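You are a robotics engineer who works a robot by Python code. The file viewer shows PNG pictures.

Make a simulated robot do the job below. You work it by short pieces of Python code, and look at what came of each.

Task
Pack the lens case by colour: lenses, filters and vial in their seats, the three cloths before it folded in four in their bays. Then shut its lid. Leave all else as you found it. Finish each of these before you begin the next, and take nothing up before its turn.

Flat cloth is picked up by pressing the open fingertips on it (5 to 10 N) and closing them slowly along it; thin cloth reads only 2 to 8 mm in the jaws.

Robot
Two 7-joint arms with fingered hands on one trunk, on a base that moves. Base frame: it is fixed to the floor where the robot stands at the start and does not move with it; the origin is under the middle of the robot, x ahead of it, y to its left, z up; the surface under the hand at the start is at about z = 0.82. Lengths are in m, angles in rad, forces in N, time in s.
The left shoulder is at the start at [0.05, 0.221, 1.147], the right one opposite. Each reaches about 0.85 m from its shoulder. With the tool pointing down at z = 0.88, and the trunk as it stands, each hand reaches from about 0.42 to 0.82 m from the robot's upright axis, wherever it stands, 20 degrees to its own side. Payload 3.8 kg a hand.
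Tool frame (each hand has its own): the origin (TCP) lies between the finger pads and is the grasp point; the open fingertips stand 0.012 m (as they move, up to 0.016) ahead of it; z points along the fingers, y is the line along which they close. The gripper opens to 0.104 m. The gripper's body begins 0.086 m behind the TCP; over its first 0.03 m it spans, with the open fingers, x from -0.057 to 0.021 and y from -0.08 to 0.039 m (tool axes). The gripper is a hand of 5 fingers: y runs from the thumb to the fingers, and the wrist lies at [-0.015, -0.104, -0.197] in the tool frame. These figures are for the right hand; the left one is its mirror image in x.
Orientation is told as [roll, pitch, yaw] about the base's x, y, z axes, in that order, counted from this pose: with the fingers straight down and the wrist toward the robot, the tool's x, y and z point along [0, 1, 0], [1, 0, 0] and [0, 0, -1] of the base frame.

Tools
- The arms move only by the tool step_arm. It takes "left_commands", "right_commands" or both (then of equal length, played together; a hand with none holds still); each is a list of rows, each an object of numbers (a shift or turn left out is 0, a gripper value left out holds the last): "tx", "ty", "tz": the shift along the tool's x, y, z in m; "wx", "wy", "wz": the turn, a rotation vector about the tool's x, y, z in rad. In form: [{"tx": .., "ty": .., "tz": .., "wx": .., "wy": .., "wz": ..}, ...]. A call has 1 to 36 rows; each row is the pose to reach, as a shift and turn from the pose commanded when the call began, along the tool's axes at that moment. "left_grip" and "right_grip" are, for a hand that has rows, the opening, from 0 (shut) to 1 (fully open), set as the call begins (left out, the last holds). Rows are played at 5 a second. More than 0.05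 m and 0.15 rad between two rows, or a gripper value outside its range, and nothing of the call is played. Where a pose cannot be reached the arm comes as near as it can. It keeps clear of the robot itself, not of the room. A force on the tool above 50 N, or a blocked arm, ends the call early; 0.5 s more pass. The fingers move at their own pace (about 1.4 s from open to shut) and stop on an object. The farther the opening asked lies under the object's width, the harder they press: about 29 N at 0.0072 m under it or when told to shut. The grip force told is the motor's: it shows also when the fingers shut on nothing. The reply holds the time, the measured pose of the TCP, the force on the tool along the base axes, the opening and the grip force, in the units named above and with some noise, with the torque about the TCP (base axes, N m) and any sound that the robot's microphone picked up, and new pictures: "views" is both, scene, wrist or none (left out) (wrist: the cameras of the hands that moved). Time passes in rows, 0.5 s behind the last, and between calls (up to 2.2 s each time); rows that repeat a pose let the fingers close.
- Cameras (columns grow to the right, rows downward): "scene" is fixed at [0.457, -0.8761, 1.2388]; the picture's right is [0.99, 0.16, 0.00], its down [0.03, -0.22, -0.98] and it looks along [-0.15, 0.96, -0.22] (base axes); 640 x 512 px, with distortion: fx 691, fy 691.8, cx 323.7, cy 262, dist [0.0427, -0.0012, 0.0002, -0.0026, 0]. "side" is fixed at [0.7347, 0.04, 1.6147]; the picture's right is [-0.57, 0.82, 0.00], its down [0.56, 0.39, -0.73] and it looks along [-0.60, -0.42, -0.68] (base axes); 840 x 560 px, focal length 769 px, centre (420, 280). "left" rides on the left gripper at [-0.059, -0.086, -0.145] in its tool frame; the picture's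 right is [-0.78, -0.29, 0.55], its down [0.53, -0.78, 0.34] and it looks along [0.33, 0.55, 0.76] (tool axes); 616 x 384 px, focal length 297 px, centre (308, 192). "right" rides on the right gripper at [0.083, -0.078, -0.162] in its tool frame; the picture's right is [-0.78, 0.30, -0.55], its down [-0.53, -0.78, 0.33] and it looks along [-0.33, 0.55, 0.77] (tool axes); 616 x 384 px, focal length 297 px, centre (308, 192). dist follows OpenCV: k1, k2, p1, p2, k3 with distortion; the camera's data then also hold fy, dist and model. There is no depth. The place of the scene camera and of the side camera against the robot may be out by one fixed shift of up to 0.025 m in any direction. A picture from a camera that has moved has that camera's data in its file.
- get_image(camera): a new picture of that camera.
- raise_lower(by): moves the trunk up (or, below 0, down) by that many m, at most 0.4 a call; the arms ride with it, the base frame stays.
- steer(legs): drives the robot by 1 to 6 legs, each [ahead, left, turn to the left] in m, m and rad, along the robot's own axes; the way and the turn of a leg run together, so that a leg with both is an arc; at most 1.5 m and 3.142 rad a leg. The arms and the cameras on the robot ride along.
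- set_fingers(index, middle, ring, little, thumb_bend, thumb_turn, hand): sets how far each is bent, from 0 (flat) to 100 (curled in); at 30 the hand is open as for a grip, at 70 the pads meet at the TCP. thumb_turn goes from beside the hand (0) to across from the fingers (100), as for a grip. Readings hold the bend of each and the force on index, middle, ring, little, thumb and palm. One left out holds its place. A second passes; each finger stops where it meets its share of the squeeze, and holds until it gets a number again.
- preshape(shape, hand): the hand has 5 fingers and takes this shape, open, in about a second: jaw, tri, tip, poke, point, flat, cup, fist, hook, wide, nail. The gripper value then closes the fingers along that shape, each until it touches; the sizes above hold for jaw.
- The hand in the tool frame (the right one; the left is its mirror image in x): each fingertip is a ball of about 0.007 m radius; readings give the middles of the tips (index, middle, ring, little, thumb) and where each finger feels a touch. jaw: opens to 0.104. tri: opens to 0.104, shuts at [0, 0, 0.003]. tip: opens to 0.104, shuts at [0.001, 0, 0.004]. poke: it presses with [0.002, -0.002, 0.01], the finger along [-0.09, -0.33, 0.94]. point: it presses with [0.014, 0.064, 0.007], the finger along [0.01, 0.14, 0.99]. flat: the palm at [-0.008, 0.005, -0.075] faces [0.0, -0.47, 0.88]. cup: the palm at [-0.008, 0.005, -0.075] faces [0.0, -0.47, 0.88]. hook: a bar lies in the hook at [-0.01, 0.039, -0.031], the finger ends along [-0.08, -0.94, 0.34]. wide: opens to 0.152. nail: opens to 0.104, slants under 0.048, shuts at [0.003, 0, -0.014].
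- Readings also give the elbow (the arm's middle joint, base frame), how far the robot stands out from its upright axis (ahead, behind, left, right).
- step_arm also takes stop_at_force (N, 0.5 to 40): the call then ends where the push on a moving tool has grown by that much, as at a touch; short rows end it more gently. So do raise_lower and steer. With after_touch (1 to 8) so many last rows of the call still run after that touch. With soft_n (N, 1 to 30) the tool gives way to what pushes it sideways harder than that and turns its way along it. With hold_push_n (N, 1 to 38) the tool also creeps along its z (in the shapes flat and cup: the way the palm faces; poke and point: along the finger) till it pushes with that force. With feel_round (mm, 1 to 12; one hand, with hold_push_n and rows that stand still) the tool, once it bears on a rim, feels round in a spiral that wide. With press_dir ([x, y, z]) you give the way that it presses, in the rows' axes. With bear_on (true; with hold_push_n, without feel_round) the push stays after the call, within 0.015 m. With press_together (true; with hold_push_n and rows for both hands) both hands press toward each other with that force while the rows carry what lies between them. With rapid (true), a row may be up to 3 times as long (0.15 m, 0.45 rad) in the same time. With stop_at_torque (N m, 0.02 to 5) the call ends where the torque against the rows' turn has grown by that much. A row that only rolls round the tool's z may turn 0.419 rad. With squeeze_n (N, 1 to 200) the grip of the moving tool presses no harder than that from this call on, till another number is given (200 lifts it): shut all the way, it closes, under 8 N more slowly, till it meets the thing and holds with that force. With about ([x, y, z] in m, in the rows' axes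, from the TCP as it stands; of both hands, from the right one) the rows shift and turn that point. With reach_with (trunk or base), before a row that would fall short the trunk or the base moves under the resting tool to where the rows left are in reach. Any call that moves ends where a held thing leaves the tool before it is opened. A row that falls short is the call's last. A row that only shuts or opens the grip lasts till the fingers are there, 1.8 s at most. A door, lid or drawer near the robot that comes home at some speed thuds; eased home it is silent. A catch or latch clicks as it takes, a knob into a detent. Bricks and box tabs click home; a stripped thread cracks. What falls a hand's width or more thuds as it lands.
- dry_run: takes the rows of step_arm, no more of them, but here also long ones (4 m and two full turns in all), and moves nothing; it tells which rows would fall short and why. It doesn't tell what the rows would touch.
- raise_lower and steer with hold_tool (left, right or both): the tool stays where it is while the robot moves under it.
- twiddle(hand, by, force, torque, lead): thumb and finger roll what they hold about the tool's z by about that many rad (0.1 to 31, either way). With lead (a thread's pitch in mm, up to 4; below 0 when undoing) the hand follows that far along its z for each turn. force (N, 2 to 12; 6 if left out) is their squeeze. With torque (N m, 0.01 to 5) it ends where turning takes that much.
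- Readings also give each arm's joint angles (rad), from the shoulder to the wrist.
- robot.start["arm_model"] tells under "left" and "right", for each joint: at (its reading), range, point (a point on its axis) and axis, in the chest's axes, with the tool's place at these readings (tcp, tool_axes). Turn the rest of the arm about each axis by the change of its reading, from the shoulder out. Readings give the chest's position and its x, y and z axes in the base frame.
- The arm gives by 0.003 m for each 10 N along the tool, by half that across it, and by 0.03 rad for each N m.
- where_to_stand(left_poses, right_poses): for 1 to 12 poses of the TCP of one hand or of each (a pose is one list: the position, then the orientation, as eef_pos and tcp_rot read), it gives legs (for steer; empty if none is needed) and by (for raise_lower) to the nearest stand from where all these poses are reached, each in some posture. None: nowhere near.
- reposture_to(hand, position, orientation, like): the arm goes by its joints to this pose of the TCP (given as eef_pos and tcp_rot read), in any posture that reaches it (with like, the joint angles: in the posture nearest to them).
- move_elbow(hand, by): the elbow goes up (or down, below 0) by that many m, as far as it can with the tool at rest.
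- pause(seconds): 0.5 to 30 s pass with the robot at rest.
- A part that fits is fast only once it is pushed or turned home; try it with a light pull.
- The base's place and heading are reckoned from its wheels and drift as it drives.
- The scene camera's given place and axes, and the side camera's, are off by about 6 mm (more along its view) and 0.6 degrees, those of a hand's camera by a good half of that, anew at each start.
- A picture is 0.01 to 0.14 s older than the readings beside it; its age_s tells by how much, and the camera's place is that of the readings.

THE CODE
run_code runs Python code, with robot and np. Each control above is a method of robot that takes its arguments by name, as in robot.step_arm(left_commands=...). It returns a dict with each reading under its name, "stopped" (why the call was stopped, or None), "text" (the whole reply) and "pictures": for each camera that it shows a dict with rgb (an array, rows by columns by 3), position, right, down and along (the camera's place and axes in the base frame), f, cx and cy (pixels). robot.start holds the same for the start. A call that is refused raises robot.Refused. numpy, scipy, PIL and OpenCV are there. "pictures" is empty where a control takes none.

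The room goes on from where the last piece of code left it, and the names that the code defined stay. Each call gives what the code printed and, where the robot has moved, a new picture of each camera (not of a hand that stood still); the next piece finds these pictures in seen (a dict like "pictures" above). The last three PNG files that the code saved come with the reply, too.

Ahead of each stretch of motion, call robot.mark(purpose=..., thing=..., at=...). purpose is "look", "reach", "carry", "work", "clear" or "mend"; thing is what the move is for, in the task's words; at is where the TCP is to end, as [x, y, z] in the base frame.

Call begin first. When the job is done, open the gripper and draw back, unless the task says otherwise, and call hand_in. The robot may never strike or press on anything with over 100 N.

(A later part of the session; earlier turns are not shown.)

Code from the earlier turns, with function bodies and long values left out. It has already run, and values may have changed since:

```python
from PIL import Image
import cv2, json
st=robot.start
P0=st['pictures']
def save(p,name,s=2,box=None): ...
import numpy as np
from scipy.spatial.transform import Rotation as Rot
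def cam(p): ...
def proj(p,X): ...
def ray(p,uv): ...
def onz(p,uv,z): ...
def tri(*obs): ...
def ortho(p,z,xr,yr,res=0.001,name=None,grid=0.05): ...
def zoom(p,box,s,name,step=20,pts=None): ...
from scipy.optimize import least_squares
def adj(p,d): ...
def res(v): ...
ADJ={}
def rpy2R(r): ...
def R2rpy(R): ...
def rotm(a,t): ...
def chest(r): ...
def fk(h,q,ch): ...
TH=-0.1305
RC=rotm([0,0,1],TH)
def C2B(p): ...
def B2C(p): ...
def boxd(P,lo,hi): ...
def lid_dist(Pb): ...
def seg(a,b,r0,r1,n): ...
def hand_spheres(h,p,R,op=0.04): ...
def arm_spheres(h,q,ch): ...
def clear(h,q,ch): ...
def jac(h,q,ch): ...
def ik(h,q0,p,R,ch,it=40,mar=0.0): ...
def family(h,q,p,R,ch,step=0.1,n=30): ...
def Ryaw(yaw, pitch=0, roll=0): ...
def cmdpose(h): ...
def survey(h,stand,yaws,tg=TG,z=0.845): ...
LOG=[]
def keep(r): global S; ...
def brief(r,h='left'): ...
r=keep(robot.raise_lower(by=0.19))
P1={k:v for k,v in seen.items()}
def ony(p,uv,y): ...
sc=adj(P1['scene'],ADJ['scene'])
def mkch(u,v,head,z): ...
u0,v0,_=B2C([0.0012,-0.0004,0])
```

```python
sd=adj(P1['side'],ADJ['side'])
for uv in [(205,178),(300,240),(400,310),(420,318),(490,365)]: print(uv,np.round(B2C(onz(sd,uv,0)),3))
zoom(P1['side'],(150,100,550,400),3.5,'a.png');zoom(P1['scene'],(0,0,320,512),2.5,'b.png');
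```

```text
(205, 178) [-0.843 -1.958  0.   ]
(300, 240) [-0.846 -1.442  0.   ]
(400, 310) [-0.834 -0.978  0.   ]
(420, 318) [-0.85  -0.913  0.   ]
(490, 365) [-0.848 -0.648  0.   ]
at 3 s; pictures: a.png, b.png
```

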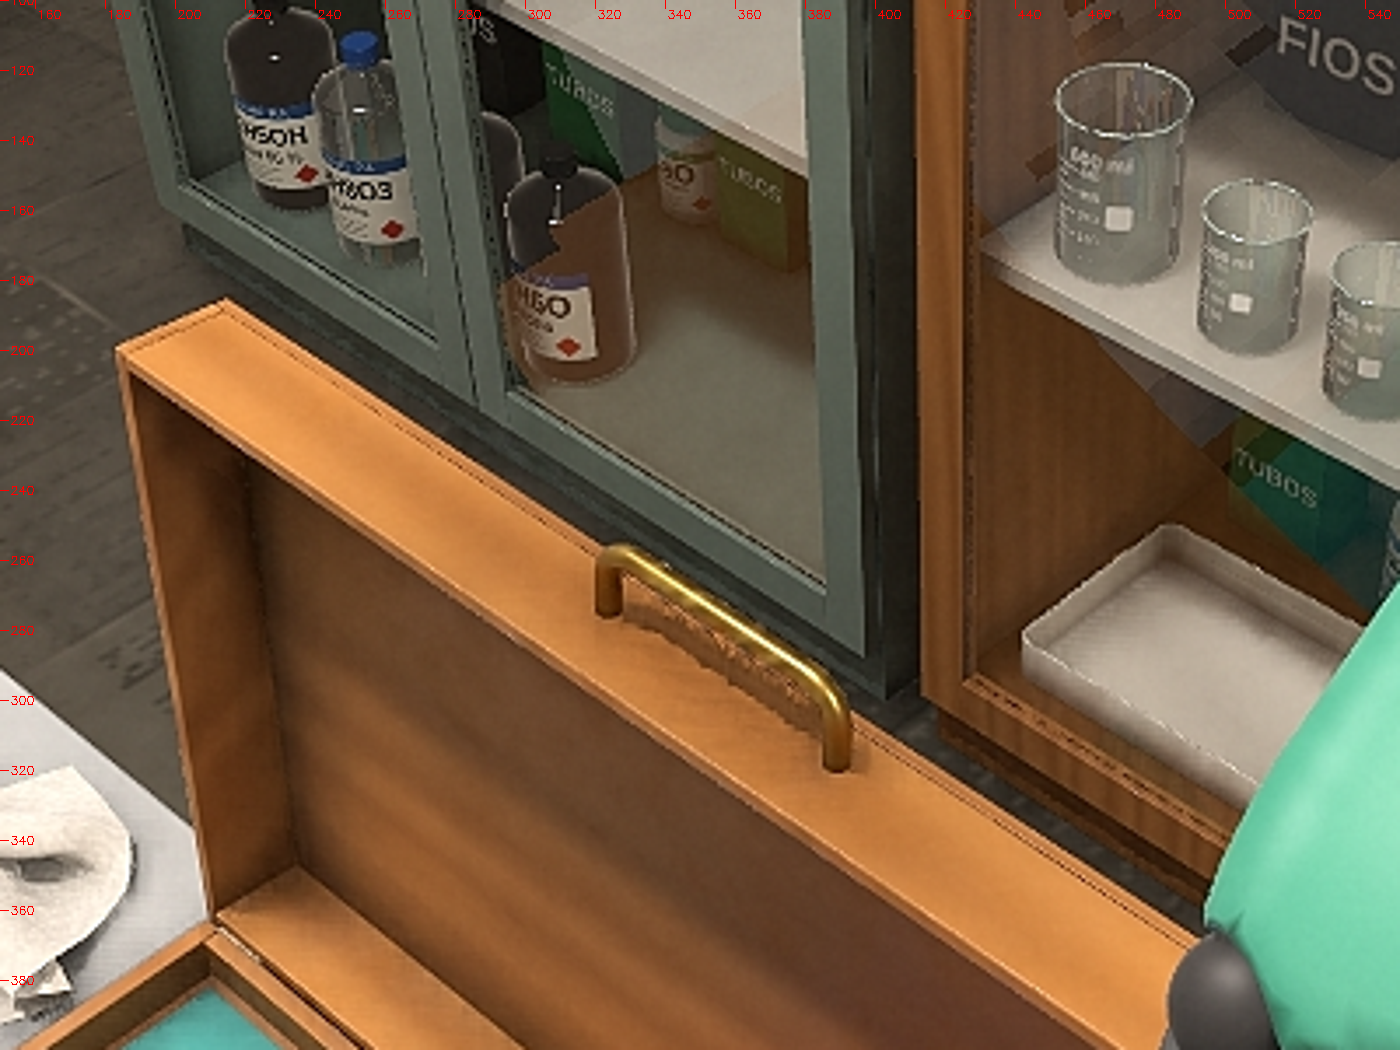

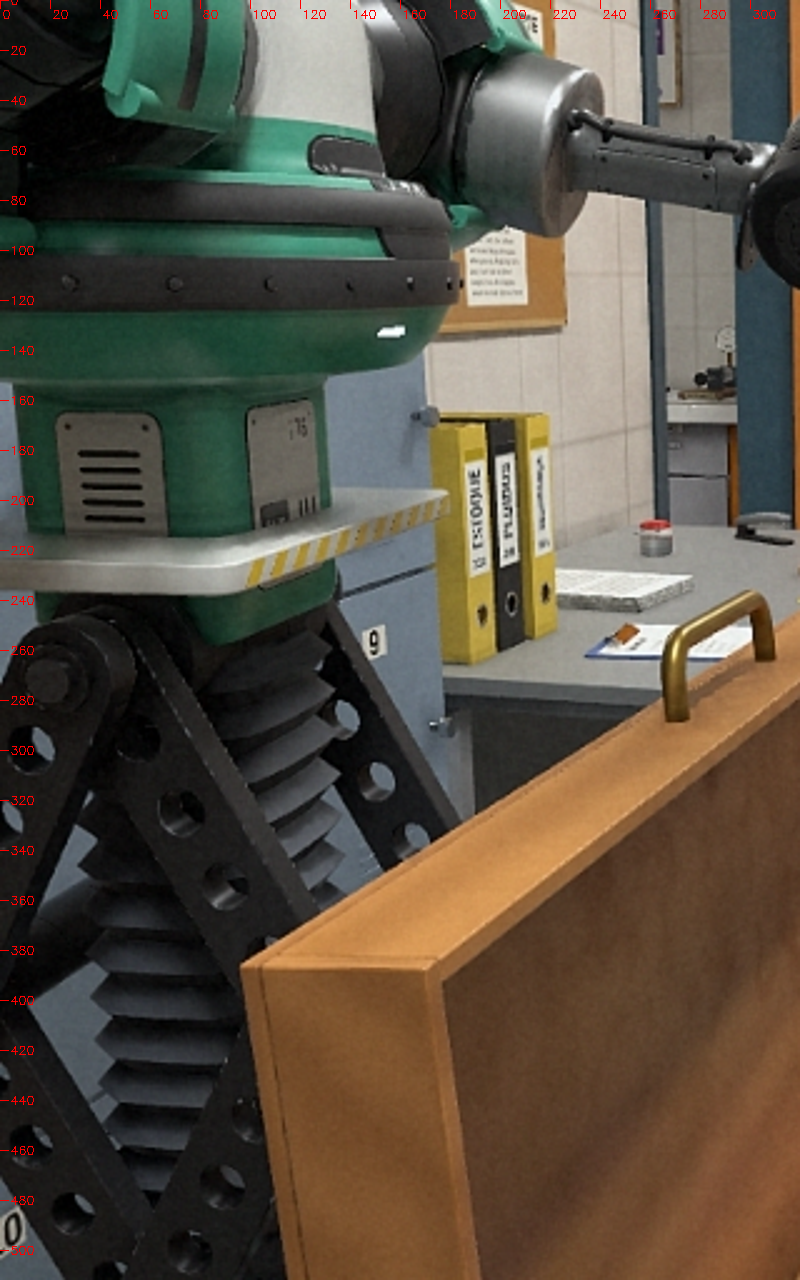

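```python
def leg_to(u,v,head,r=None):
    x,y,th=(r or S)['robot x, y, heading']; t=C2B([u,v,0]); dth=TH+head-th
    d=rotm([0,0,1],-th)@(t-np.array([x,y,0]))
    k=np.sinc(dth/2/np.pi); a=rotm([0,0,1],-dth/2)@d/k
    return [float(a[0]),float(a[1]),float(dth)]
L=leg_to(-0.29,-0.14,np.radians(-48)); print(L,C2B([-0.29,-0.14,0]))
robot.mark(purpose='reach',thing='white 100x lens',at=[0.39,-0.61,1.314])
r=keep(robot.steer(legs=[L],stop_at_force=15)); print(r['text']); brief(r)
```

```text
[0.16980256260518864, -0.10227647559723015, -0.9672580409572783] [ 0.0998477 -0.1634719  0.       ]
t: 11.3
left_eef_pos: [0.3904, -0.6057, 1.315]
left_tcp_rot: [-0.004, 0.004, -0.964]
left_contact_force: [0.1, 0.2, 0.0]
left_ft_torque: [-0.03, 0.01, 0.0]
left_width: 0.1036
left_gripper_force: 0.1
left_shape: jaw
left_bend: [30.0, 30.0, 30.0, 30.0, 30.0, 97.0]
left_finger forces: [0.1, 0.0, 0.0, 0.2, 0.1, 0.0]
left_fingertips: [[-0.0055, 0.0573, 0.0032], [0.0112, 0.0596, 0.0043], [0.0276, 0.0599, -0.0005], [0.0434, 0.0575, -0.0191], [-0.0006, -0.0593, 0.0023]]
left_joint angles: [1.283, -0.012, -0.653, 1.473, 0.4, -1.976, 0.721]
left_elbow: [0.4301, -0.2909, 1.284]
right_eef_pos: [-0.025, -0.7211, 1.3837]
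right_tcp_rot: [0.009, -0.002, -0.953]
right_contact_force: [0.0, -0.1, 0.1]
right_ft_torque: [0.02, 0.0, 0.01]
right_width: 0.1036
right_gripper_force: 0.1
right_shape: jaw
right_bend: [30.0, 30.0, 30.0, 30.0, 30.0, 97.0]
right_finger forces: [0.0, 0.0, 0.1, 0.0, 0.0, 0.1]
right_fingertips: [[0.0061, 0.0581, 0.0028], [-0.0111, 0.0589, 0.0039], [-0.0276, 0.0591, 0.0009], [-0.0432, 0.0567, -0.0186], [0.0, -0.0592, 0.0018]]
right_joint angles: [0.468, 1.703, 0.173, 1.861, 1.702, -1.517, 0.312]
right_elbow: [-0.311, -0.4721, 1.398]
trunk travel left (down, up): [-0.415, 0.041]
robot x, y, heading: [0.0954, -0.1604, -0.96]
stands out: [0.61, 0.36, 0.36, 0.57]
chest position: [0.0792, -0.1397, 1.3454]
chest axes: [[0.5762, -0.8173, -0.0053], [0.8173, 0.5762, -0.0002], [0.0033, -0.0042, 1.0]]
t 11.3 stop None | uvz [ 0.0556 -0.5407  1.315 ] rot [-0.004, 0.004, -0.964] F [0.1, 0.2, 0.0] w 0.1036 g 0.1
   q [1.283, -0.012, -0.653, 1.473, 0.4, -1.976, 0.721] elbow [ 0.054 -0.223  1.284] lid clr 0.105(12) chest [0.0792, -0.1397, 1.3454]
at 11 s; pictures: scene, right, left, side
```

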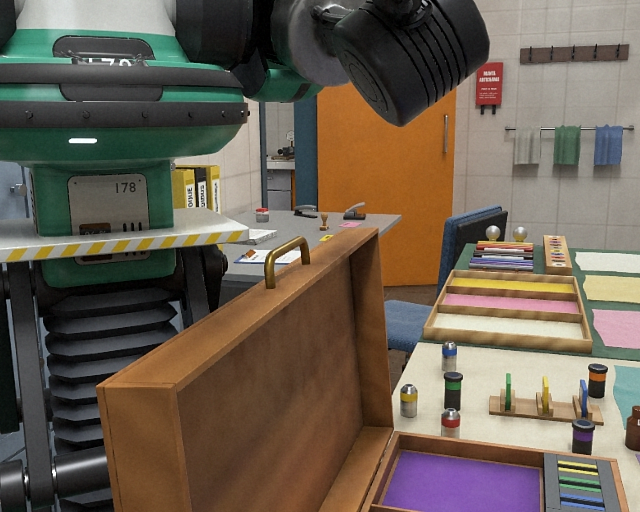

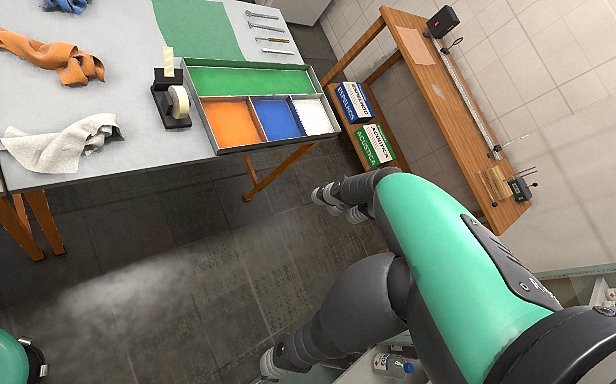

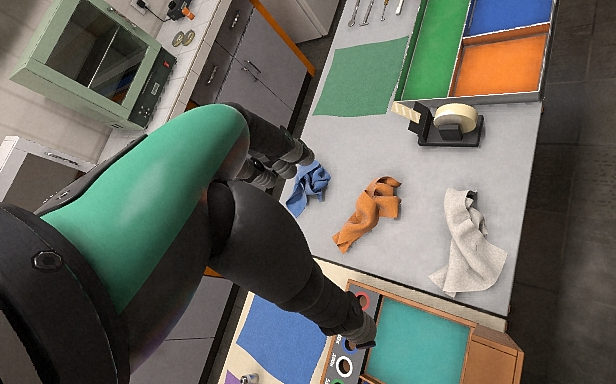

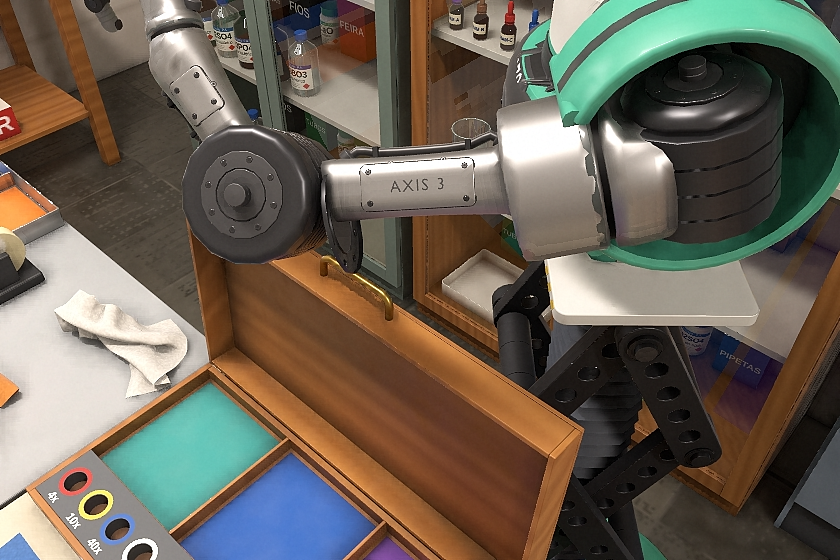

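```python
from scipy.spatial.transform import Slerp
from scipy.interpolate import CubicSpline, PchipInterpolator
def getcmd(h):
    key=h+' fingertips at the last pose, as now bent (base frame)'
    f=lambda row: np.array(robot.dry_run(**{h+'_commands':[row]})[key]).mean(0)
    a,b,c,d=f({'tx':1.5}),f({'tx':-1.5}),f({'ty':1.5}),f({'ty':-1.5})
    x=(a-b)/3;y=(c-d)/3; u,_,vt=np.linalg.svd(np.array([x,y,np.cross(x,y)]).T); R=u@vt
    return (a+b+c+d)/4-R@np.array(S[h+'_fingertips']).mean(0),R
def meas(h,r=None):
    r=r or S; return np.array(r[h+'_eef_pos']),rpy2R(r[h+'_tcp_rot'])
def chaikin(P,Rv,rad):
    # polyline with rounded corners; P (n,3), Rv (n,3) rotation vectors from the start
    Z=np.hstack([P,Rv]); out=[Z[0]]
    for i in range(1,len(Z)-1):
        la=np.linalg.norm((Z[i]-Z[i-1])[:3])+1e-9; lb=np.linalg.norm((Z[i+1]-Z[i])[:3])+1e-9
        r=rad[i-1] if np.ndim(rad) else rad
        a=Z[i]+(Z[i-1]-Z[i])*min(0.5,r/la); b=Z[i]+(Z[i+1]-Z[i])*min(0.5,r/lb)
        for t in np.linspace(0,1,12): out.append((1-t)**2*a+2*t*(1-t)*Z[i]+t*t*b)
    out.append(Z[-1]); return np.array(out)
def path(p0,Rs,wps,vmax=0.042,wmax=0.12,acc=0.016,rad=0.05,n=None):
    P=np.array([p0]+[w[0] for w in wps]); Rv=np.array([np.zeros(3)]+[Rot.from_matrix(w[1]@Rs.T).as_rotvec() for w in wps])
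    Z=chaikin(P,Rv,rad); d=np.diff(Z,axis=0)
    ds=np.maximum(np.linalg.norm(d[:,:3],axis=1),np.linalg.norm(d[:,3:],axis=1)*vmax/wmax)+1e-9
    s=np.r_[0,np.cumsum(ds)]; L=s[-1]
    for N in range(1 if n is None else n,200):
        k=np.arange(N); v=np.minimum(vmax,acc*np.minimum(k+0.7,N-k-0.3))
        if v.sum()>=L or n is not None: break
    ss=np.cumsum(v)/v.sum()*L
    Zs=np.array([np.interp(ss,s,Z[:,j]) for j in range(6)]).T
    return [(z[:3],Rot.from_rotvec(z[3:]).as_matrix()@Rs) for z in Zs]
def torows(p0,Rs,poses):
    rows=[]
    for p,R in poses:
        t=Rs.T@(p-p0); w=Rot.from_matrix(Rs.T@R).as_rotvec()
        rows.append(dict(zip(('tx','ty','tz','wx','wy','wz'),map(float,np.r_[t,w]))))
    return rows
def sim(h,poses,q=None,ch=None,show=True):
    q=np.array(S[h+'_joint angles'] if q is None else q); ch=ch or chest(S); out=[]
    for p,R in poses:
        q,e=ik(h,q,p,R,ch); c=clear(h,q,ch); out.append((c[0],c[1],e,q.copy(),B2C(fk(h,q,ch)[2][3])))
    i=int(np.argmin([o[0] for o in out]))
    if show: print('sim: n',len(poses),'min clr %.3f (sph %d) row %d'%(out[i][0],out[i][1],i),'max err %.4f'%max(o[2] for o in out),'q end',np.round(q,2),'elbow end',np.round(out[-1][4],3))
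    return out
def go(h,wps,grip=None,hold=0,dry=False,cmd=None,vmax=0.042,wmax=0.12,acc=0.016,rad=0.05,minclr=0.015,**kw):
    p0,Rs=cmd or getcmd(h); poses=path(p0,Rs,wps,vmax,wmax,acc,rad); o=sim(h,poses,show=dry)
    poses=poses+[poses[-1]]*hold; rows=torows(p0,Rs,poses)
    dr=robot.dry_run(**{h+'_commands':rows})['text'].split('\n')[0]
    if dry: print(dr); return o
    if 'every row is in reach' not in dr: raise RuntimeError(dr)
    if min(k[0] for k in o)<minclr: raise RuntimeError('clearance %.3f'%min(k[0] for k in o))
    a={h+'_commands':rows}
    if grip is not None: a[h+'_grip']=float(grip)
    r=keep(robot.step_arm(**a,**kw)); brief(r,h); print('   sim q',np.round(o[-1][3],3),'rows',len(rows))
    return r
def pose(u,v,z,yaw,pitch=0,roll=0): return C2B([u,v,z]),Ryaw(np.radians(yaw),np.radians(pitch),np.radians(roll))
robot.mark(purpose='reach',thing='white 100x lens',at=list(map(float,C2B([0.27,-0.33,1.05]))))
r=keep(robot.preshape(shape='tri',hand='left')); print(r['left_fingertips'],r['left_bend'],r['left_width'])
print(getcmd('left'),meas('left'))
go('left',[pose(0.27,-0.33,1.05,-25)],dry=True);
```

```text
[[-0.0087, 0.0582, 0.0027], [0.0087, 0.059, 0.0031], [0.0251, -0.006, -0.0517], [0.0362, -0.0086, -0.0562], [-0.0006, -0.0593, 0.0023]] [31.0, 30.0, 92.0, 92.0, 30.0, 97.0] 0.1018
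(array([ 0.39009665, -0.60540711,  1.31480932]), array([[ 8.20826307e-01,  5.71159171e-01, -4.62331453e-03],
       [ 5.71168543e-01, -8.20832285e-01,  9.25235344e-04],
       [-3.26650917e-03, -3.40014933e-03, -9.99988884e-01]])) (array([ 0.3902, -0.6062,  1.3148]), array([[ 0.82146339,  0.57023408, -0.00556684],
       [ 0.57024722, -0.82147252,  0.00100493],
       [-0.00399996, -0.00399999, -0.999984  ]]))
sim: n 12 min clr 0.050 (sph 12) row 11 max err 0.0000 q end [ 0.45  0.67 -0.39  1.85  0.33 -1.52  0.82] elbow end [0.088 0.026 1.144]
every row is in reach
at 12 s; pictures: scene, side
```

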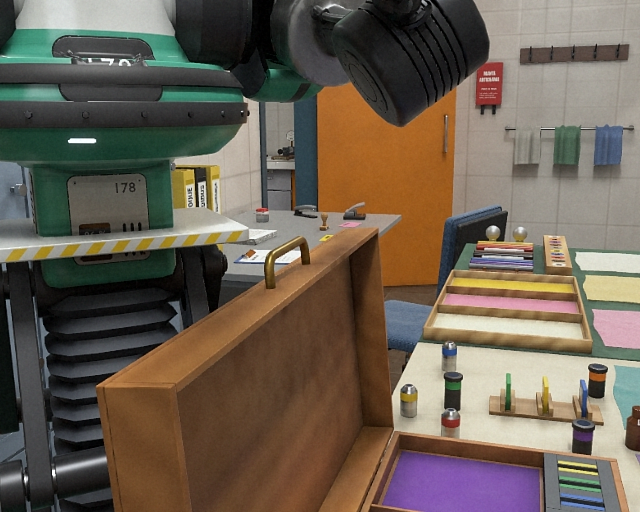

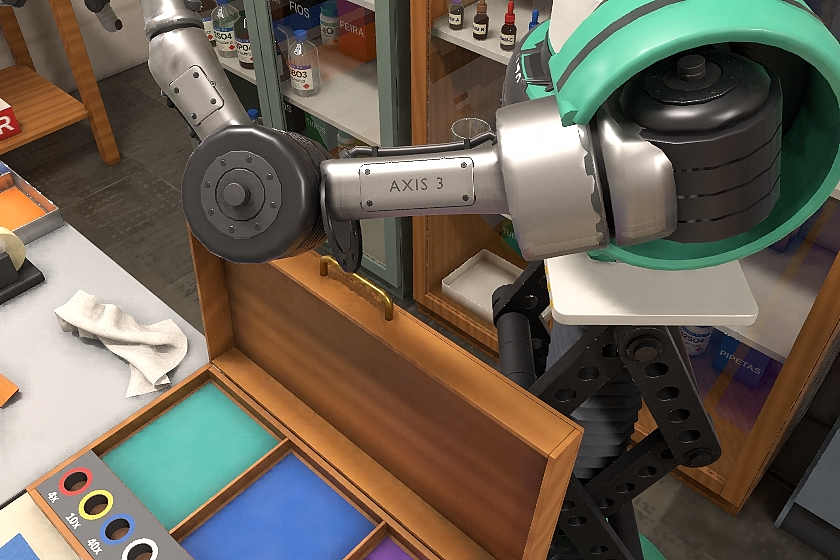

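```python
def hand_spheres(h,p,R,op=0.04):
    m=1 if h=='right' else -1
    T=lambda x,y,z: p+R@np.array([m*x,y,z])
    S_=[seg(T(-.015,-.105,-.197),T(-.015,-.05,-.125),0.048,0.042,4),
       seg(T(.002,-.035,-.112),T(.002,.022,-.085),0.024,0.02,3),seg(T(-.036,-.035,-.112),T(-.038,.02,-.085),0.024,0.02,3),
       seg(T(0,-.04,-.09),T(0,-op/2-.012,-.03),0.018,0.011,3),
       seg(T(.008,.03,-.075),T(.006,op/2+.018,-.03),0.012,0.011,3),seg(T(-.043,.03,-.075),T(-.043,.058,-.025),0.012,0.011,3),
       np.r_[T(.112,-.082,-.184),0.026][None],np.r_[T(.06,-.08,-.17),0.015][None]]
    if h=='left': S_[-2]=np.r_[T(.088,-.089,-.167),0.026][None]
    return np.vstack(S_)
ch=chest(S); p,R=pose(0.27,-0.33,1.05,-25)
q,e=ik('left',[0.45,0.67,-0.39,1.85,0.33,-1.52,0.82],p,R,ch)
F=family('left',q,p,R,ch,0.2,20)
for k in F: print(np.round(k,2),np.round(B2C(fk('left',k,ch)[2][3]),3),'%.3f'%clear('left',k,ch)[0])
```

```text
[ 2.04  0.9  -2.45  1.85  0.96 -0.9   1.63] [0.161 0.011 1.414] 0.156
[ 1.94  0.96 -2.31  1.85  0.93 -0.97  1.57] [0.165 0.022 1.394] 0.156
[ 1.84  1.01 -2.17  1.85  0.89 -1.02  1.52] [0.166 0.031 1.375] 0.156
[ 1.72  1.04 -2.03  1.85  0.86 -1.07  1.47] [0.167 0.038 1.357] 0.156
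[ 1.6   1.07 -1.89  1.85  0.83 -1.11  1.43] [0.166 0.043 1.341] 0.156
[ 1.48  1.08 -1.74  1.85  0.8  -1.15  1.39] [0.165 0.047 1.325] 0.156
[ 1.36  1.09 -1.6   1.85  0.77 -1.19  1.35] [0.163 0.05  1.31 ] 0.156
[ 1.24  1.08 -1.45  1.85  0.74 -1.22  1.31] [0.16  0.053 1.295] 0.156
[ 1.12  1.07 -1.3   1.85  0.71 -1.26  1.27] [0.157 0.055 1.279] 0.156
[ 1.    1.05 -1.16  1.85  0.68 -1.29  1.23] [0.152 0.055 1.263] 0.156
[ 0.88  1.02 -1.02  1.85  0.64 -1.33  1.18] [0.147 0.055 1.246] 0.154
[ 0.77  0.98 -0.88  1.85  0.59 -1.37  1.12] [0.14  0.054 1.228] 0.141
[ 0.67  0.92 -0.74  1.85  0.54 -1.41  1.06] [0.13  0.051 1.208] 0.121
[ 0.58  0.85 -0.62  1.85  0.48 -1.45  0.99] [0.119 0.045 1.187] 0.099
[ 0.51  0.77 -0.5   1.85  0.41 -1.48  0.91] [0.105 0.037 1.165] 0.075
[ 0.45  0.67 -0.39  1.85  0.33 -1.52  0.82] [0.088 0.026 1.144] 0.050
[ 0.4   0.57 -0.29  1.85  0.25 -1.55  0.72] [0.07  0.012 1.125] 0.026
[ 0.37  0.46 -0.2   1.85  0.16 -1.57  0.62] [ 0.049 -0.004  1.109] 0.003
[ 0.35  0.34 -0.12  1.85  0.07 -1.58  0.52] [ 0.028 -0.024  1.096] -0.019
[ 0.34  0.23 -0.04  1.85 -0.02 -1.58  0.41] [ 0.006 -0.045  1.086] -0.042
[ 0.34  0.11  0.04  1.85 -0.12 -1.58  0.31] [-0.016 -0.068  1.081] -0.055
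[ 0.35 -0.01  0.12  1.85 -0.21 -1.56  0.2 ] [-0.038 -0.092  1.081] -0.055
[ 0.37 -0.13  0.2   1.85 -0.3  -1.53  0.1 ] [-0.058 -0.116  1.085] -0.055
[ 0.4  -0.24  0.28  1.85 -0.39 -1.5  -0.  ] [-0.078 -0.141  1.093] -0.052
[ 0.44 -0.35  0.37  1.85 -0.47 -1.45 -0.1 ] [-0.095 -0.164  1.105] -0.035
at 12 s; pictures: none, as the robot has not moved
```

```python
def jsim(h,qa,qb,ch=None,n=15):
    ch=ch or chest(S); o=[]
    for t in np.linspace(0,1,n):
        q=np.array(qa)*(1-t)+np.array(qb)*t; o.append((clear(h,q,ch)[0],B2C(fk(h,q,ch)[0])))
    return o
qb=F[6]
o=jsim('left',S['left_joint angles'],qb)
for k in o[::2]: print('%.3f'%k[0],np.round(k[1],3))
assert min(k[0] for k in o)>0.08
r=keep(robot.reposture_to(hand='left',position=list(map(float,p)),orientation=list(map(float,R2rpy(R))),like=list(map(float,qb)))); brief(r)
```

```text
0.105 [ 0.056 -0.54   1.315]
0.122 [ 0.096 -0.538  1.297]
0.145 [ 0.134 -0.529  1.27 ]
0.156 [ 0.171 -0.511  1.235]
0.156 [ 0.205 -0.482  1.194]
0.156 [ 0.235 -0.442  1.147]
0.156 [ 0.258 -0.391  1.098]
0.156 [ 0.27 -0.33  1.05]
t 14.8 stop None | uvz [ 0.27   -0.3298  1.0496] rot [-0.001, -0.002, -0.571] F [0.1, -0.1, 0.2] w 0.1018 g 0.0
   q [1.293, 1.087, -1.518, 1.85, 0.754, -1.199, 1.33] elbow [0.162 0.053 1.302] lid clr 0.157(0) chest [0.0791, -0.1398, 1.3459]
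at 15 s; pictures: scene, left, side
```

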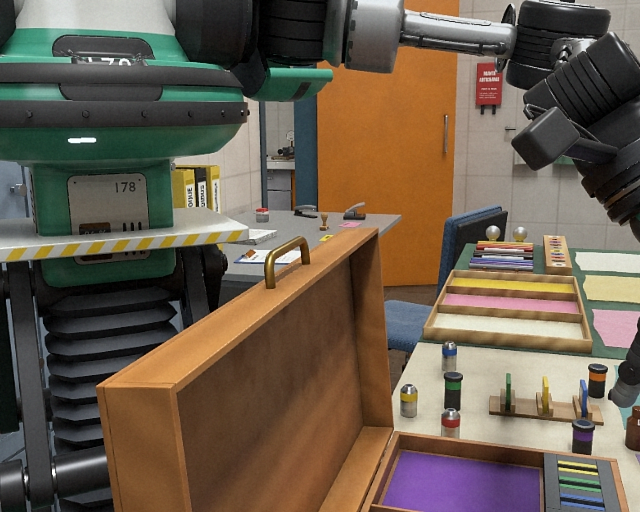

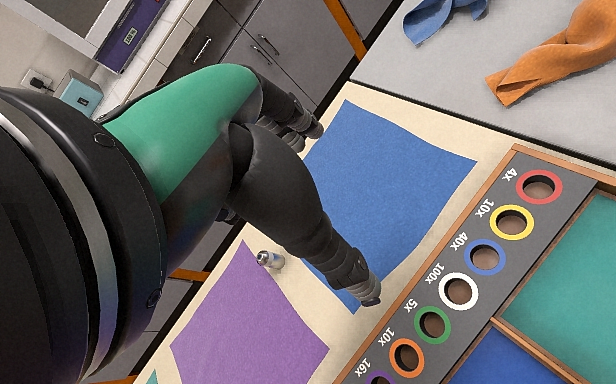

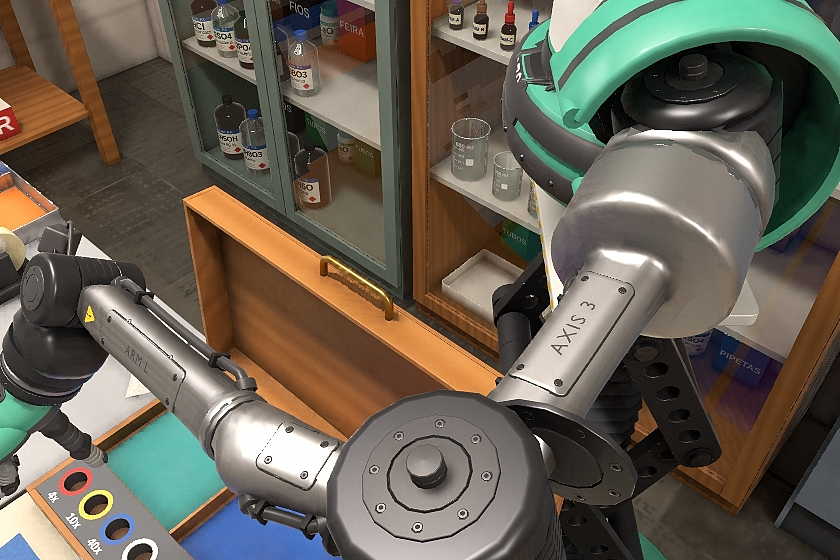

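```python
P2=dict(seen)
def orthoc(p,z,ur,vr,res=0.0005,name=None,grid=0.02,pts=None):
    us=np.arange(ur[1],ur[0],-res); vs=np.arange(vr[1],vr[0],-res)
    U,V=np.meshgrid(us,vs,indexing='ij')
    uv=proj(p,C2B(np.stack([U,V,np.full_like(U,z)],-1))).astype(np.float32)
    im=np.ascontiguousarray(cv2.remap(np.asarray(p['rgb']).astype(np.uint8),uv[...,0]-0.5,uv[...,1]-0.5,cv2.INTER_CUBIC))
    if grid:
        ov=im.copy(); T=[]
        for x in np.arange(np.ceil(ur[0]/grid)*grid,ur[1],grid):
            r=int(round((ur[1]-x)/res)); cv2.line(ov,(0,r),(im.shape[1],r),(255,255,255),1); T.append(('%.2f'%x,(2,r-2)))
        for y in np.arange(np.ceil(vr[0]/grid)*grid,vr[1],grid):
            c=int(round((vr[1]-y)/res)); cv2.line(ov,(c,0),(c,im.shape[0]),(255,255,255),1); T.append(('%.2f'%y,(c+2,12)))
        im=cv2.addWeighted(im,0.75,ov,0.25,0)
        for t,c in T: cv2.putText(im,t,c,0,0.4,(255,0,0),1)
    if pts is not None:
        for q in np.atleast_2d(pts): cv2.drawMarker(im,(int(round((vr[1]-q[1])/res)),int(round((ur[1]-q[0])/res))),(255,0,255),cv2.MARKER_CROSS,11,1)
    if name: Image.fromarray(im).save(name)
    return im
SEAT={n:np.array([0.2117,-0.4688+0.0444*i,0.8445]) for i,n in enumerate(['red','yellow','blue','white','green','orange','purple','brown'])}
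orthoc(P2['left'],0.8445,(0.14,0.3),(-0.53,-0.16),0.00025,'a.png',pts=list(SEAT.values()))
zoom(P2['left'],(230,220,330,300),10,'b.png');
```

```text
at 15 s; pictures: a.png, b.png
```

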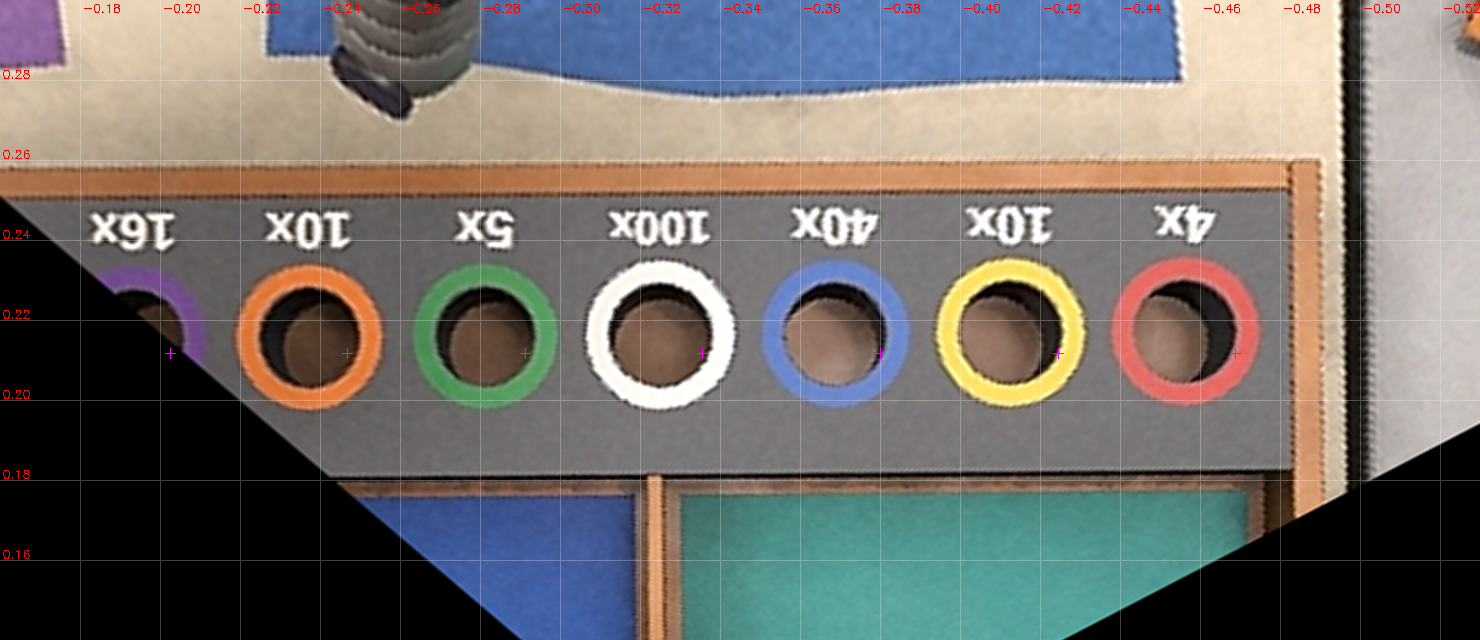

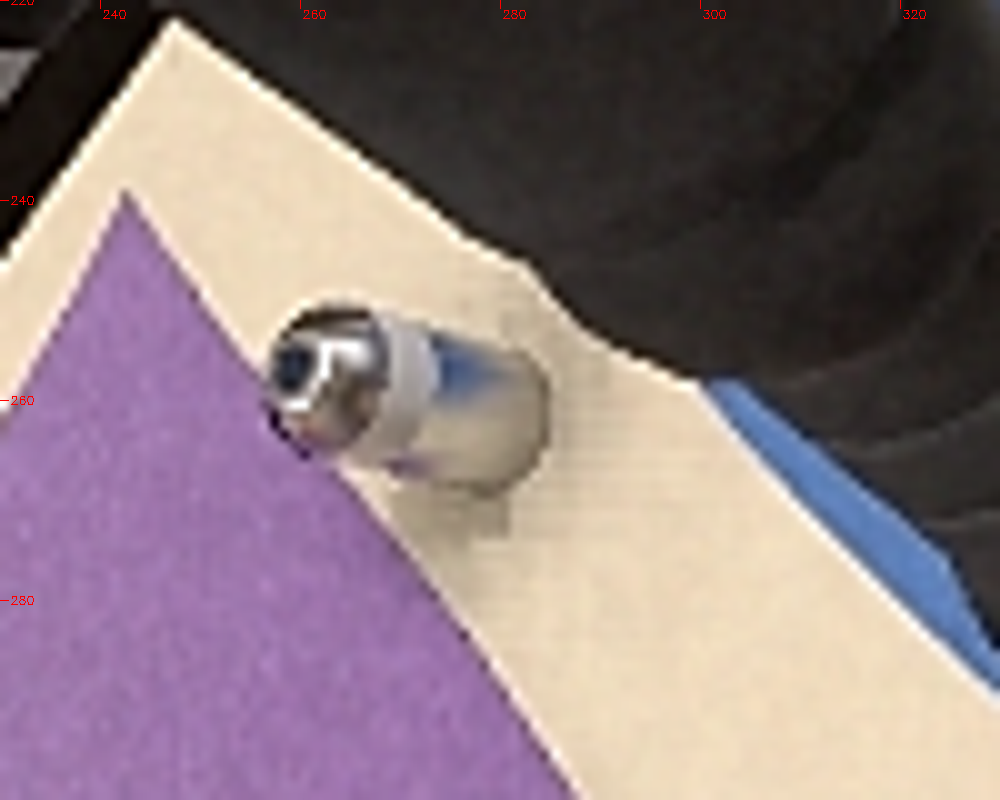

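```python
import datetime
from scipy.ndimage import gaussian_filter1d, map_coordinates
def samp(p,Xc):
    uv=proj(p,C2B(Xc)); im=p.setdefault('_f',np.asarray(p['rgb']).astype(np.float32))
    H,Wd=im.shape[:2]; ok=(uv[...,0]>1.5)&(uv[...,0]<Wd-1.5)&(uv[...,1]>1.5)&(uv[...,1]<H-1.5)
    sh_=uv.shape[:-1]; m=uv.reshape(-1,sh_[-1],2).astype(np.float32)
    c=cv2.remap(im,m[...,0]-0.5,m[...,1]-0.5,cv2.INTER_LINEAR).reshape(*sh_,3)
    return c,ok,uv
ZC={'table':0.8142,'foam':0.8445,'wall':0.843,'floor':0.8238}
EM=[]  # dict(uv,n,z,cin,cout,name)
def getcols(p,X,n,d=0.0035):
    a,ok,_=samp(p,np.stack([X-n*d,X+n*d],1)); return a[:,0],a[:,1],ok.all(1)
def addcurve(name,pts,nrm,z,cin,cout):
    for a,b in zip(pts,nrm): EM.append(dict(uv=np.array(a,float),n=np.array(b,float),z=z,cin=np.array(cin,float),cout=np.array(cout,float),name=name))
def chroma(c): return c/(c.sum(-1,keepdims=True)+30)
def cloth_outline(p,col_uv,z=0.8142,half=0.17,thr=0.035):
    res=0.001; u,v=col_uv; im=orthoc(p,z,(u-half,u+half),(v-half,v+half),res,None,0).astype(np.float32)
    im=cv2.GaussianBlur(im,(0,0),1.0); n=im.shape[0]; c=im[n//2-10:n//2+10,n//2-10:n//2+10].reshape(-1,3).mean(0)
    m=(np.linalg.norm(chroma(im)-chroma(c),axis=-1)<thr).astype(np.uint8); m=cv2.morphologyEx(m,cv2.MORPH_OPEN,np.ones((3,3)))
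    k,lab=cv2.connectedComponents(m); m=(lab==lab[n//2,n//2]).astype(np.uint8)
    ct=max(cv2.findContours(m,cv2.RETR_EXTERNAL,cv2.CHAIN_APPROX_NONE)[0],key=len)[:,0].astype(float)
    P=np.stack([u+half-ct[:,1]*res,v+half-ct[:,0]*res],1); return P,c
TABLE=np.array([205,190,165.])
L1=adj(P1['left'],ADJ['left']); R1=adj(P1['right'],ADJ['right'])
for name,p,cuv in (('teal',L1,(0.41,0.27)),('purplec',L1,(0.41,-0.05)),('bluec',R1,(0.41,-0.35))):
    P,c=cloth_outline(p,cuv,thr=0.05); Ps=gaussian_filter1d(P,4,axis=0,mode='wrap'); T=np.roll(Ps,-4,0)-np.roll(Ps,4,0); T/=np.linalg.norm(T,axis=1)[:,None]
    N=np.stack([T[:,1],-T[:,0]],1); N*=np.sign(((Ps-Ps.mean(0))*N).sum(1).mean())
    st_=(np.roll(T,-8,0)*np.roll(T,8,0)).sum(1)>0.95; idx=[i for i in range(0,len(P),14) if st_[i]]
    addcurve(name,Ps[idx],N[idx],'table',c,TABLE); print(name,c,P.min(0),P.max(0),len(idx))
RCOL={'red':(225,100,95),'yellow':(250,225,95),'blue':(100,130,210),'white':(250,250,248),'green':(85,160,95),'orange':(230,130,65),'purple':(125,75,160),'brown':(150,100,80)}
FOAM=(118,116,116)
for n,c in SEAT.items():
    a=np.arange(16)*np.pi/8; N=np.stack([np.cos(a),np.sin(a)],1); addcurve('s_'+n,c[:2]+N*(0.0188 if n!='brown' else 0.0195),N,'foam',RCOL[n],FOAM)
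def addline(name,a,b,n,k,z,cin,cout): addcurve(name,np.linspace(a,b,k),[n]*k,z,cin,cout)
for i,n in enumerate(('yellow','green','blue')):
    vc=-0.035-0.035*i
    addline('f_'+n+'_l',(0.195,vc+0.011),(0.228,vc+0.011),(0,1),5,'foam',RCOL[n],FOAM); addline('f_'+n+'_r',(0.195,vc-0.011),(0.228,vc-0.011),(0,-1),5,'foam',RCOL[n],FOAM)
    for dv in(-0.0075,0.0075):
        addcurve('f_'+n+'_f',[(0.2318,vc+dv)],[(1,0)],'foam',RCOL[n],FOAM); addcurve('f_'+n+'_n',[(0.1912,vc+dv)],[(-1,0)],'foam',RCOL[n],FOAM)
WOOD=(205,140,95)
addline('front',(0.2552,-0.01),(0.2552,-0.49),(1,0),25,'wall',WOOD,TABLE)
addline('far',(0.572,0.40),(0.572,-0.48),(1,0),30,'table',TABLE,(60,56,52))
addline('pf_l',(0.02,-0.012),(0.165,-0.012),(0,1),8,'floor',(125,65,160),(160,105,85))
addline('pf_f',(0.172,-0.02),(0.172,-0.16),(1,0),8,'floor',(125,65,160),(160,105,85))
addline('pf_n',(0.012,-0.02),(0.012,-0.16),(-1,0),8,'floor',(125,65,160),(160,105,85))
def emX(idx=None):
    E=EM if idx is None else [EM[i] for i in idx]
    return np.array([[*e['uv'],ZC[e['z']]] for e in E]),np.array([[*e['n'],0] for e in E])
def measure_edges(p,rng=0.004,skip=()):
    X,N=emX(); cin=np.array([e['cin'] for e in EM]); cout=np.array([e['cout'] for e in EM])
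    a=proj(p,C2B(X)); b=proj(p,C2B(X+N*0.001)); T=np.cross(N,[0,0,1]); t=proj(p,C2B(X+T*0.001))-a
    t/=np.linalg.norm(t,axis=1)[:,None]+1e-9; nn=np.stack([t[:,1],-t[:,0]],1); sc=((b-a)*nn).sum(1); nn*=np.sign(sc)[:,None]; sc=np.abs(sc)*1000+1e-6  # px per m
    K=61; span=rng+3.5/sc; s=np.linspace(-1,1,K)[None]*span[:,None]
    cs=[samp(p,X[:,None]+N[:,None]*s[...,None]+T[:,None]*(k*0.7/sc)[:,None,None]) for k in(-1,0,1)]
    c=np.mean([k[0] for k in cs],0); ok=cs[1][1].all(1); out=[]
    for i in np.where(ok&(sc>150))[0]:
        if any(EM[i]['name'].startswith(k) for k in skip): continue
        dpx=2*span[i]/(K-1)*sc[i]; d=cin[i]-cout[i]; nd=np.linalg.norm(d); g=-gaussian_filter1d(c[i]@d/nd,0.7/dpx,order=1)/dpx
        m=np.abs(s[i])<=rng; j=int(np.argmax(np.where(m,g,-1e9)))
        if j<1 or j>K-2 or g[j]<0.15*nd or g[j]<max(g[j-1],g[j+1]): continue
        k=int(np.ceil(2.0/dpx)); ci=c[i][max(j-k,0)]; co=c[i][min(j+k,K-1)]
        def near(x,y): return np.linalg.norm(chroma(x)-chroma(y))<0.075 and 0.62<x.sum()/y.sum()<1.45
        if not(near(ci,cin[i]) and near(co,cout[i])): continue
        dj=0.5*(g[j-1]-g[j+1])/(g[j-1]-2*g[j]+g[j+1]-1e-9); so=s[i][j]+dj*(s[i][1]-s[i][0])
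        out.append((i,*proj(p,C2B((X[i]+N[i]*so)[None]))[0],*nn[i]))
    return np.array(out).reshape(-1,5)
def pnp(p,d0=None,rngs=(0.006,0.003,0.002),sp=0.006,sr=0.004,skip=(),dprior=None,verbose=True):
    d=np.zeros(6) if d0 is None else np.array(d0,float); dp=d.copy() if dprior is None else dprior
    for rng in rngs:
        M=measure_edges(adj(p,d),rng,skip); X=C2B(emX(M[:,0].astype(int))[0]) if len(M) else np.zeros((0,3))
        def rs(d): return np.r_[((proj(adj(p,d),X)-M[:,1:3])*M[:,3:5]).sum(1)/0.5,(d-dp)[:3]/sp,(d-dp)[3:]/sr]
        s=least_squares(rs,d,loss='cauchy',x_scale=0.001); d=s.x
    sd=np.sqrt(np.diag(np.linalg.inv(s.jac.T@s.jac)))
    if verbose: print('pnp n',len(M),'med res %.2f px'%(0.5*np.median(np.abs(s.fun[:-6])) if len(M) else 0),'d',np.round(d*1e3,1),'sd',np.round(sd*1e3,1))
    return d,M
PICS=[dict(p=P0['left'],cam='left',g=0,d=ADJ['left']),dict(p=P0['right'],cam='right',g=0,d=ADJ['right']),dict(p=P1['left'],cam='left',g=0,d=ADJ['left']),dict(p=P1['right'],cam='right',g=0,d=ADJ['right']),
      dict(p=P2['left'],cam='left',g=1,d=np.r_[RC@[-0.004,-0.0105,0.004],0,0,0]),dict(p=P0['scene'],cam='scene',g=0,d=ADJ['scene']),dict(p=P0['side'],cam='side',g=0,d=ADJ['side'])]
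for k in PICS: k['d'],k['M']=pnp(k['p'],k['d'])
k=PICS[4]; zoom(k['p'],(150,60,616,384),3,'a.png',0,k['M'][:,1:3]); k=PICS[2]; zoom(k['p'],(250,0,616,384),3,'b.png',0,k['M'][:,1:3]);
```

```text
teal [ 74.60399 143.82271 135.78734] [0.283 0.137] [0.541 0.387] 58
purplec [143.7361   104.005745 159.63495 ] [ 0.283 -0.169] [0.541 0.085] 64
bluec [ 93.28889 132.90033 191.0589 ] [ 0.282 -0.486] [ 0.54  -0.228] 63
pnp n 140 med res 0.19 px d [ 0.7  0.8  2.4 -2.6  3.1  4.9] sd [0.7 1.1 0.8 2.5 1.6 0.9]
pnp n 238 med res 0.15 px d [ 6.6  1.2 -1.2 -3.3  7.4 -9.9] sd [0.9 1.4 0.7 2.1 1.7 1.2]
pnp n 185 med res 0.21 px d [ 7.4 -4.3  4.4  5.5 13.   5.1] sd [1.3 1.1 1.  1.5 2.1 0.9]
pnp n 267 med res 0.22 px d [11.7 -4.3 -1.8  4.3  8.9 -8.6] sd [1.3 1.5 1.1 1.9 2.  0.9]
pnp n 183 med res 0.32 px d [ -1.1 -14.1   7.4  12.   17.3  -1.9] sd [0.6 0.7 0.5 1.9 1.7 0.8]
pnp n 40 med res 0.29 px d [-18.5  15.1  -3.7   3.7   6.3  -7.8] sd [1.9 1.6 2.3 3.1 4.  1.5]
pnp n 66 med res 0.15 px d [-10.6  15.3   3.7  -5.5  -5.1  -0.2] sd [4.9 2.4 4.1 3.3 6.2 2.5]
at 15 s; pictures: a.png, b.png
```

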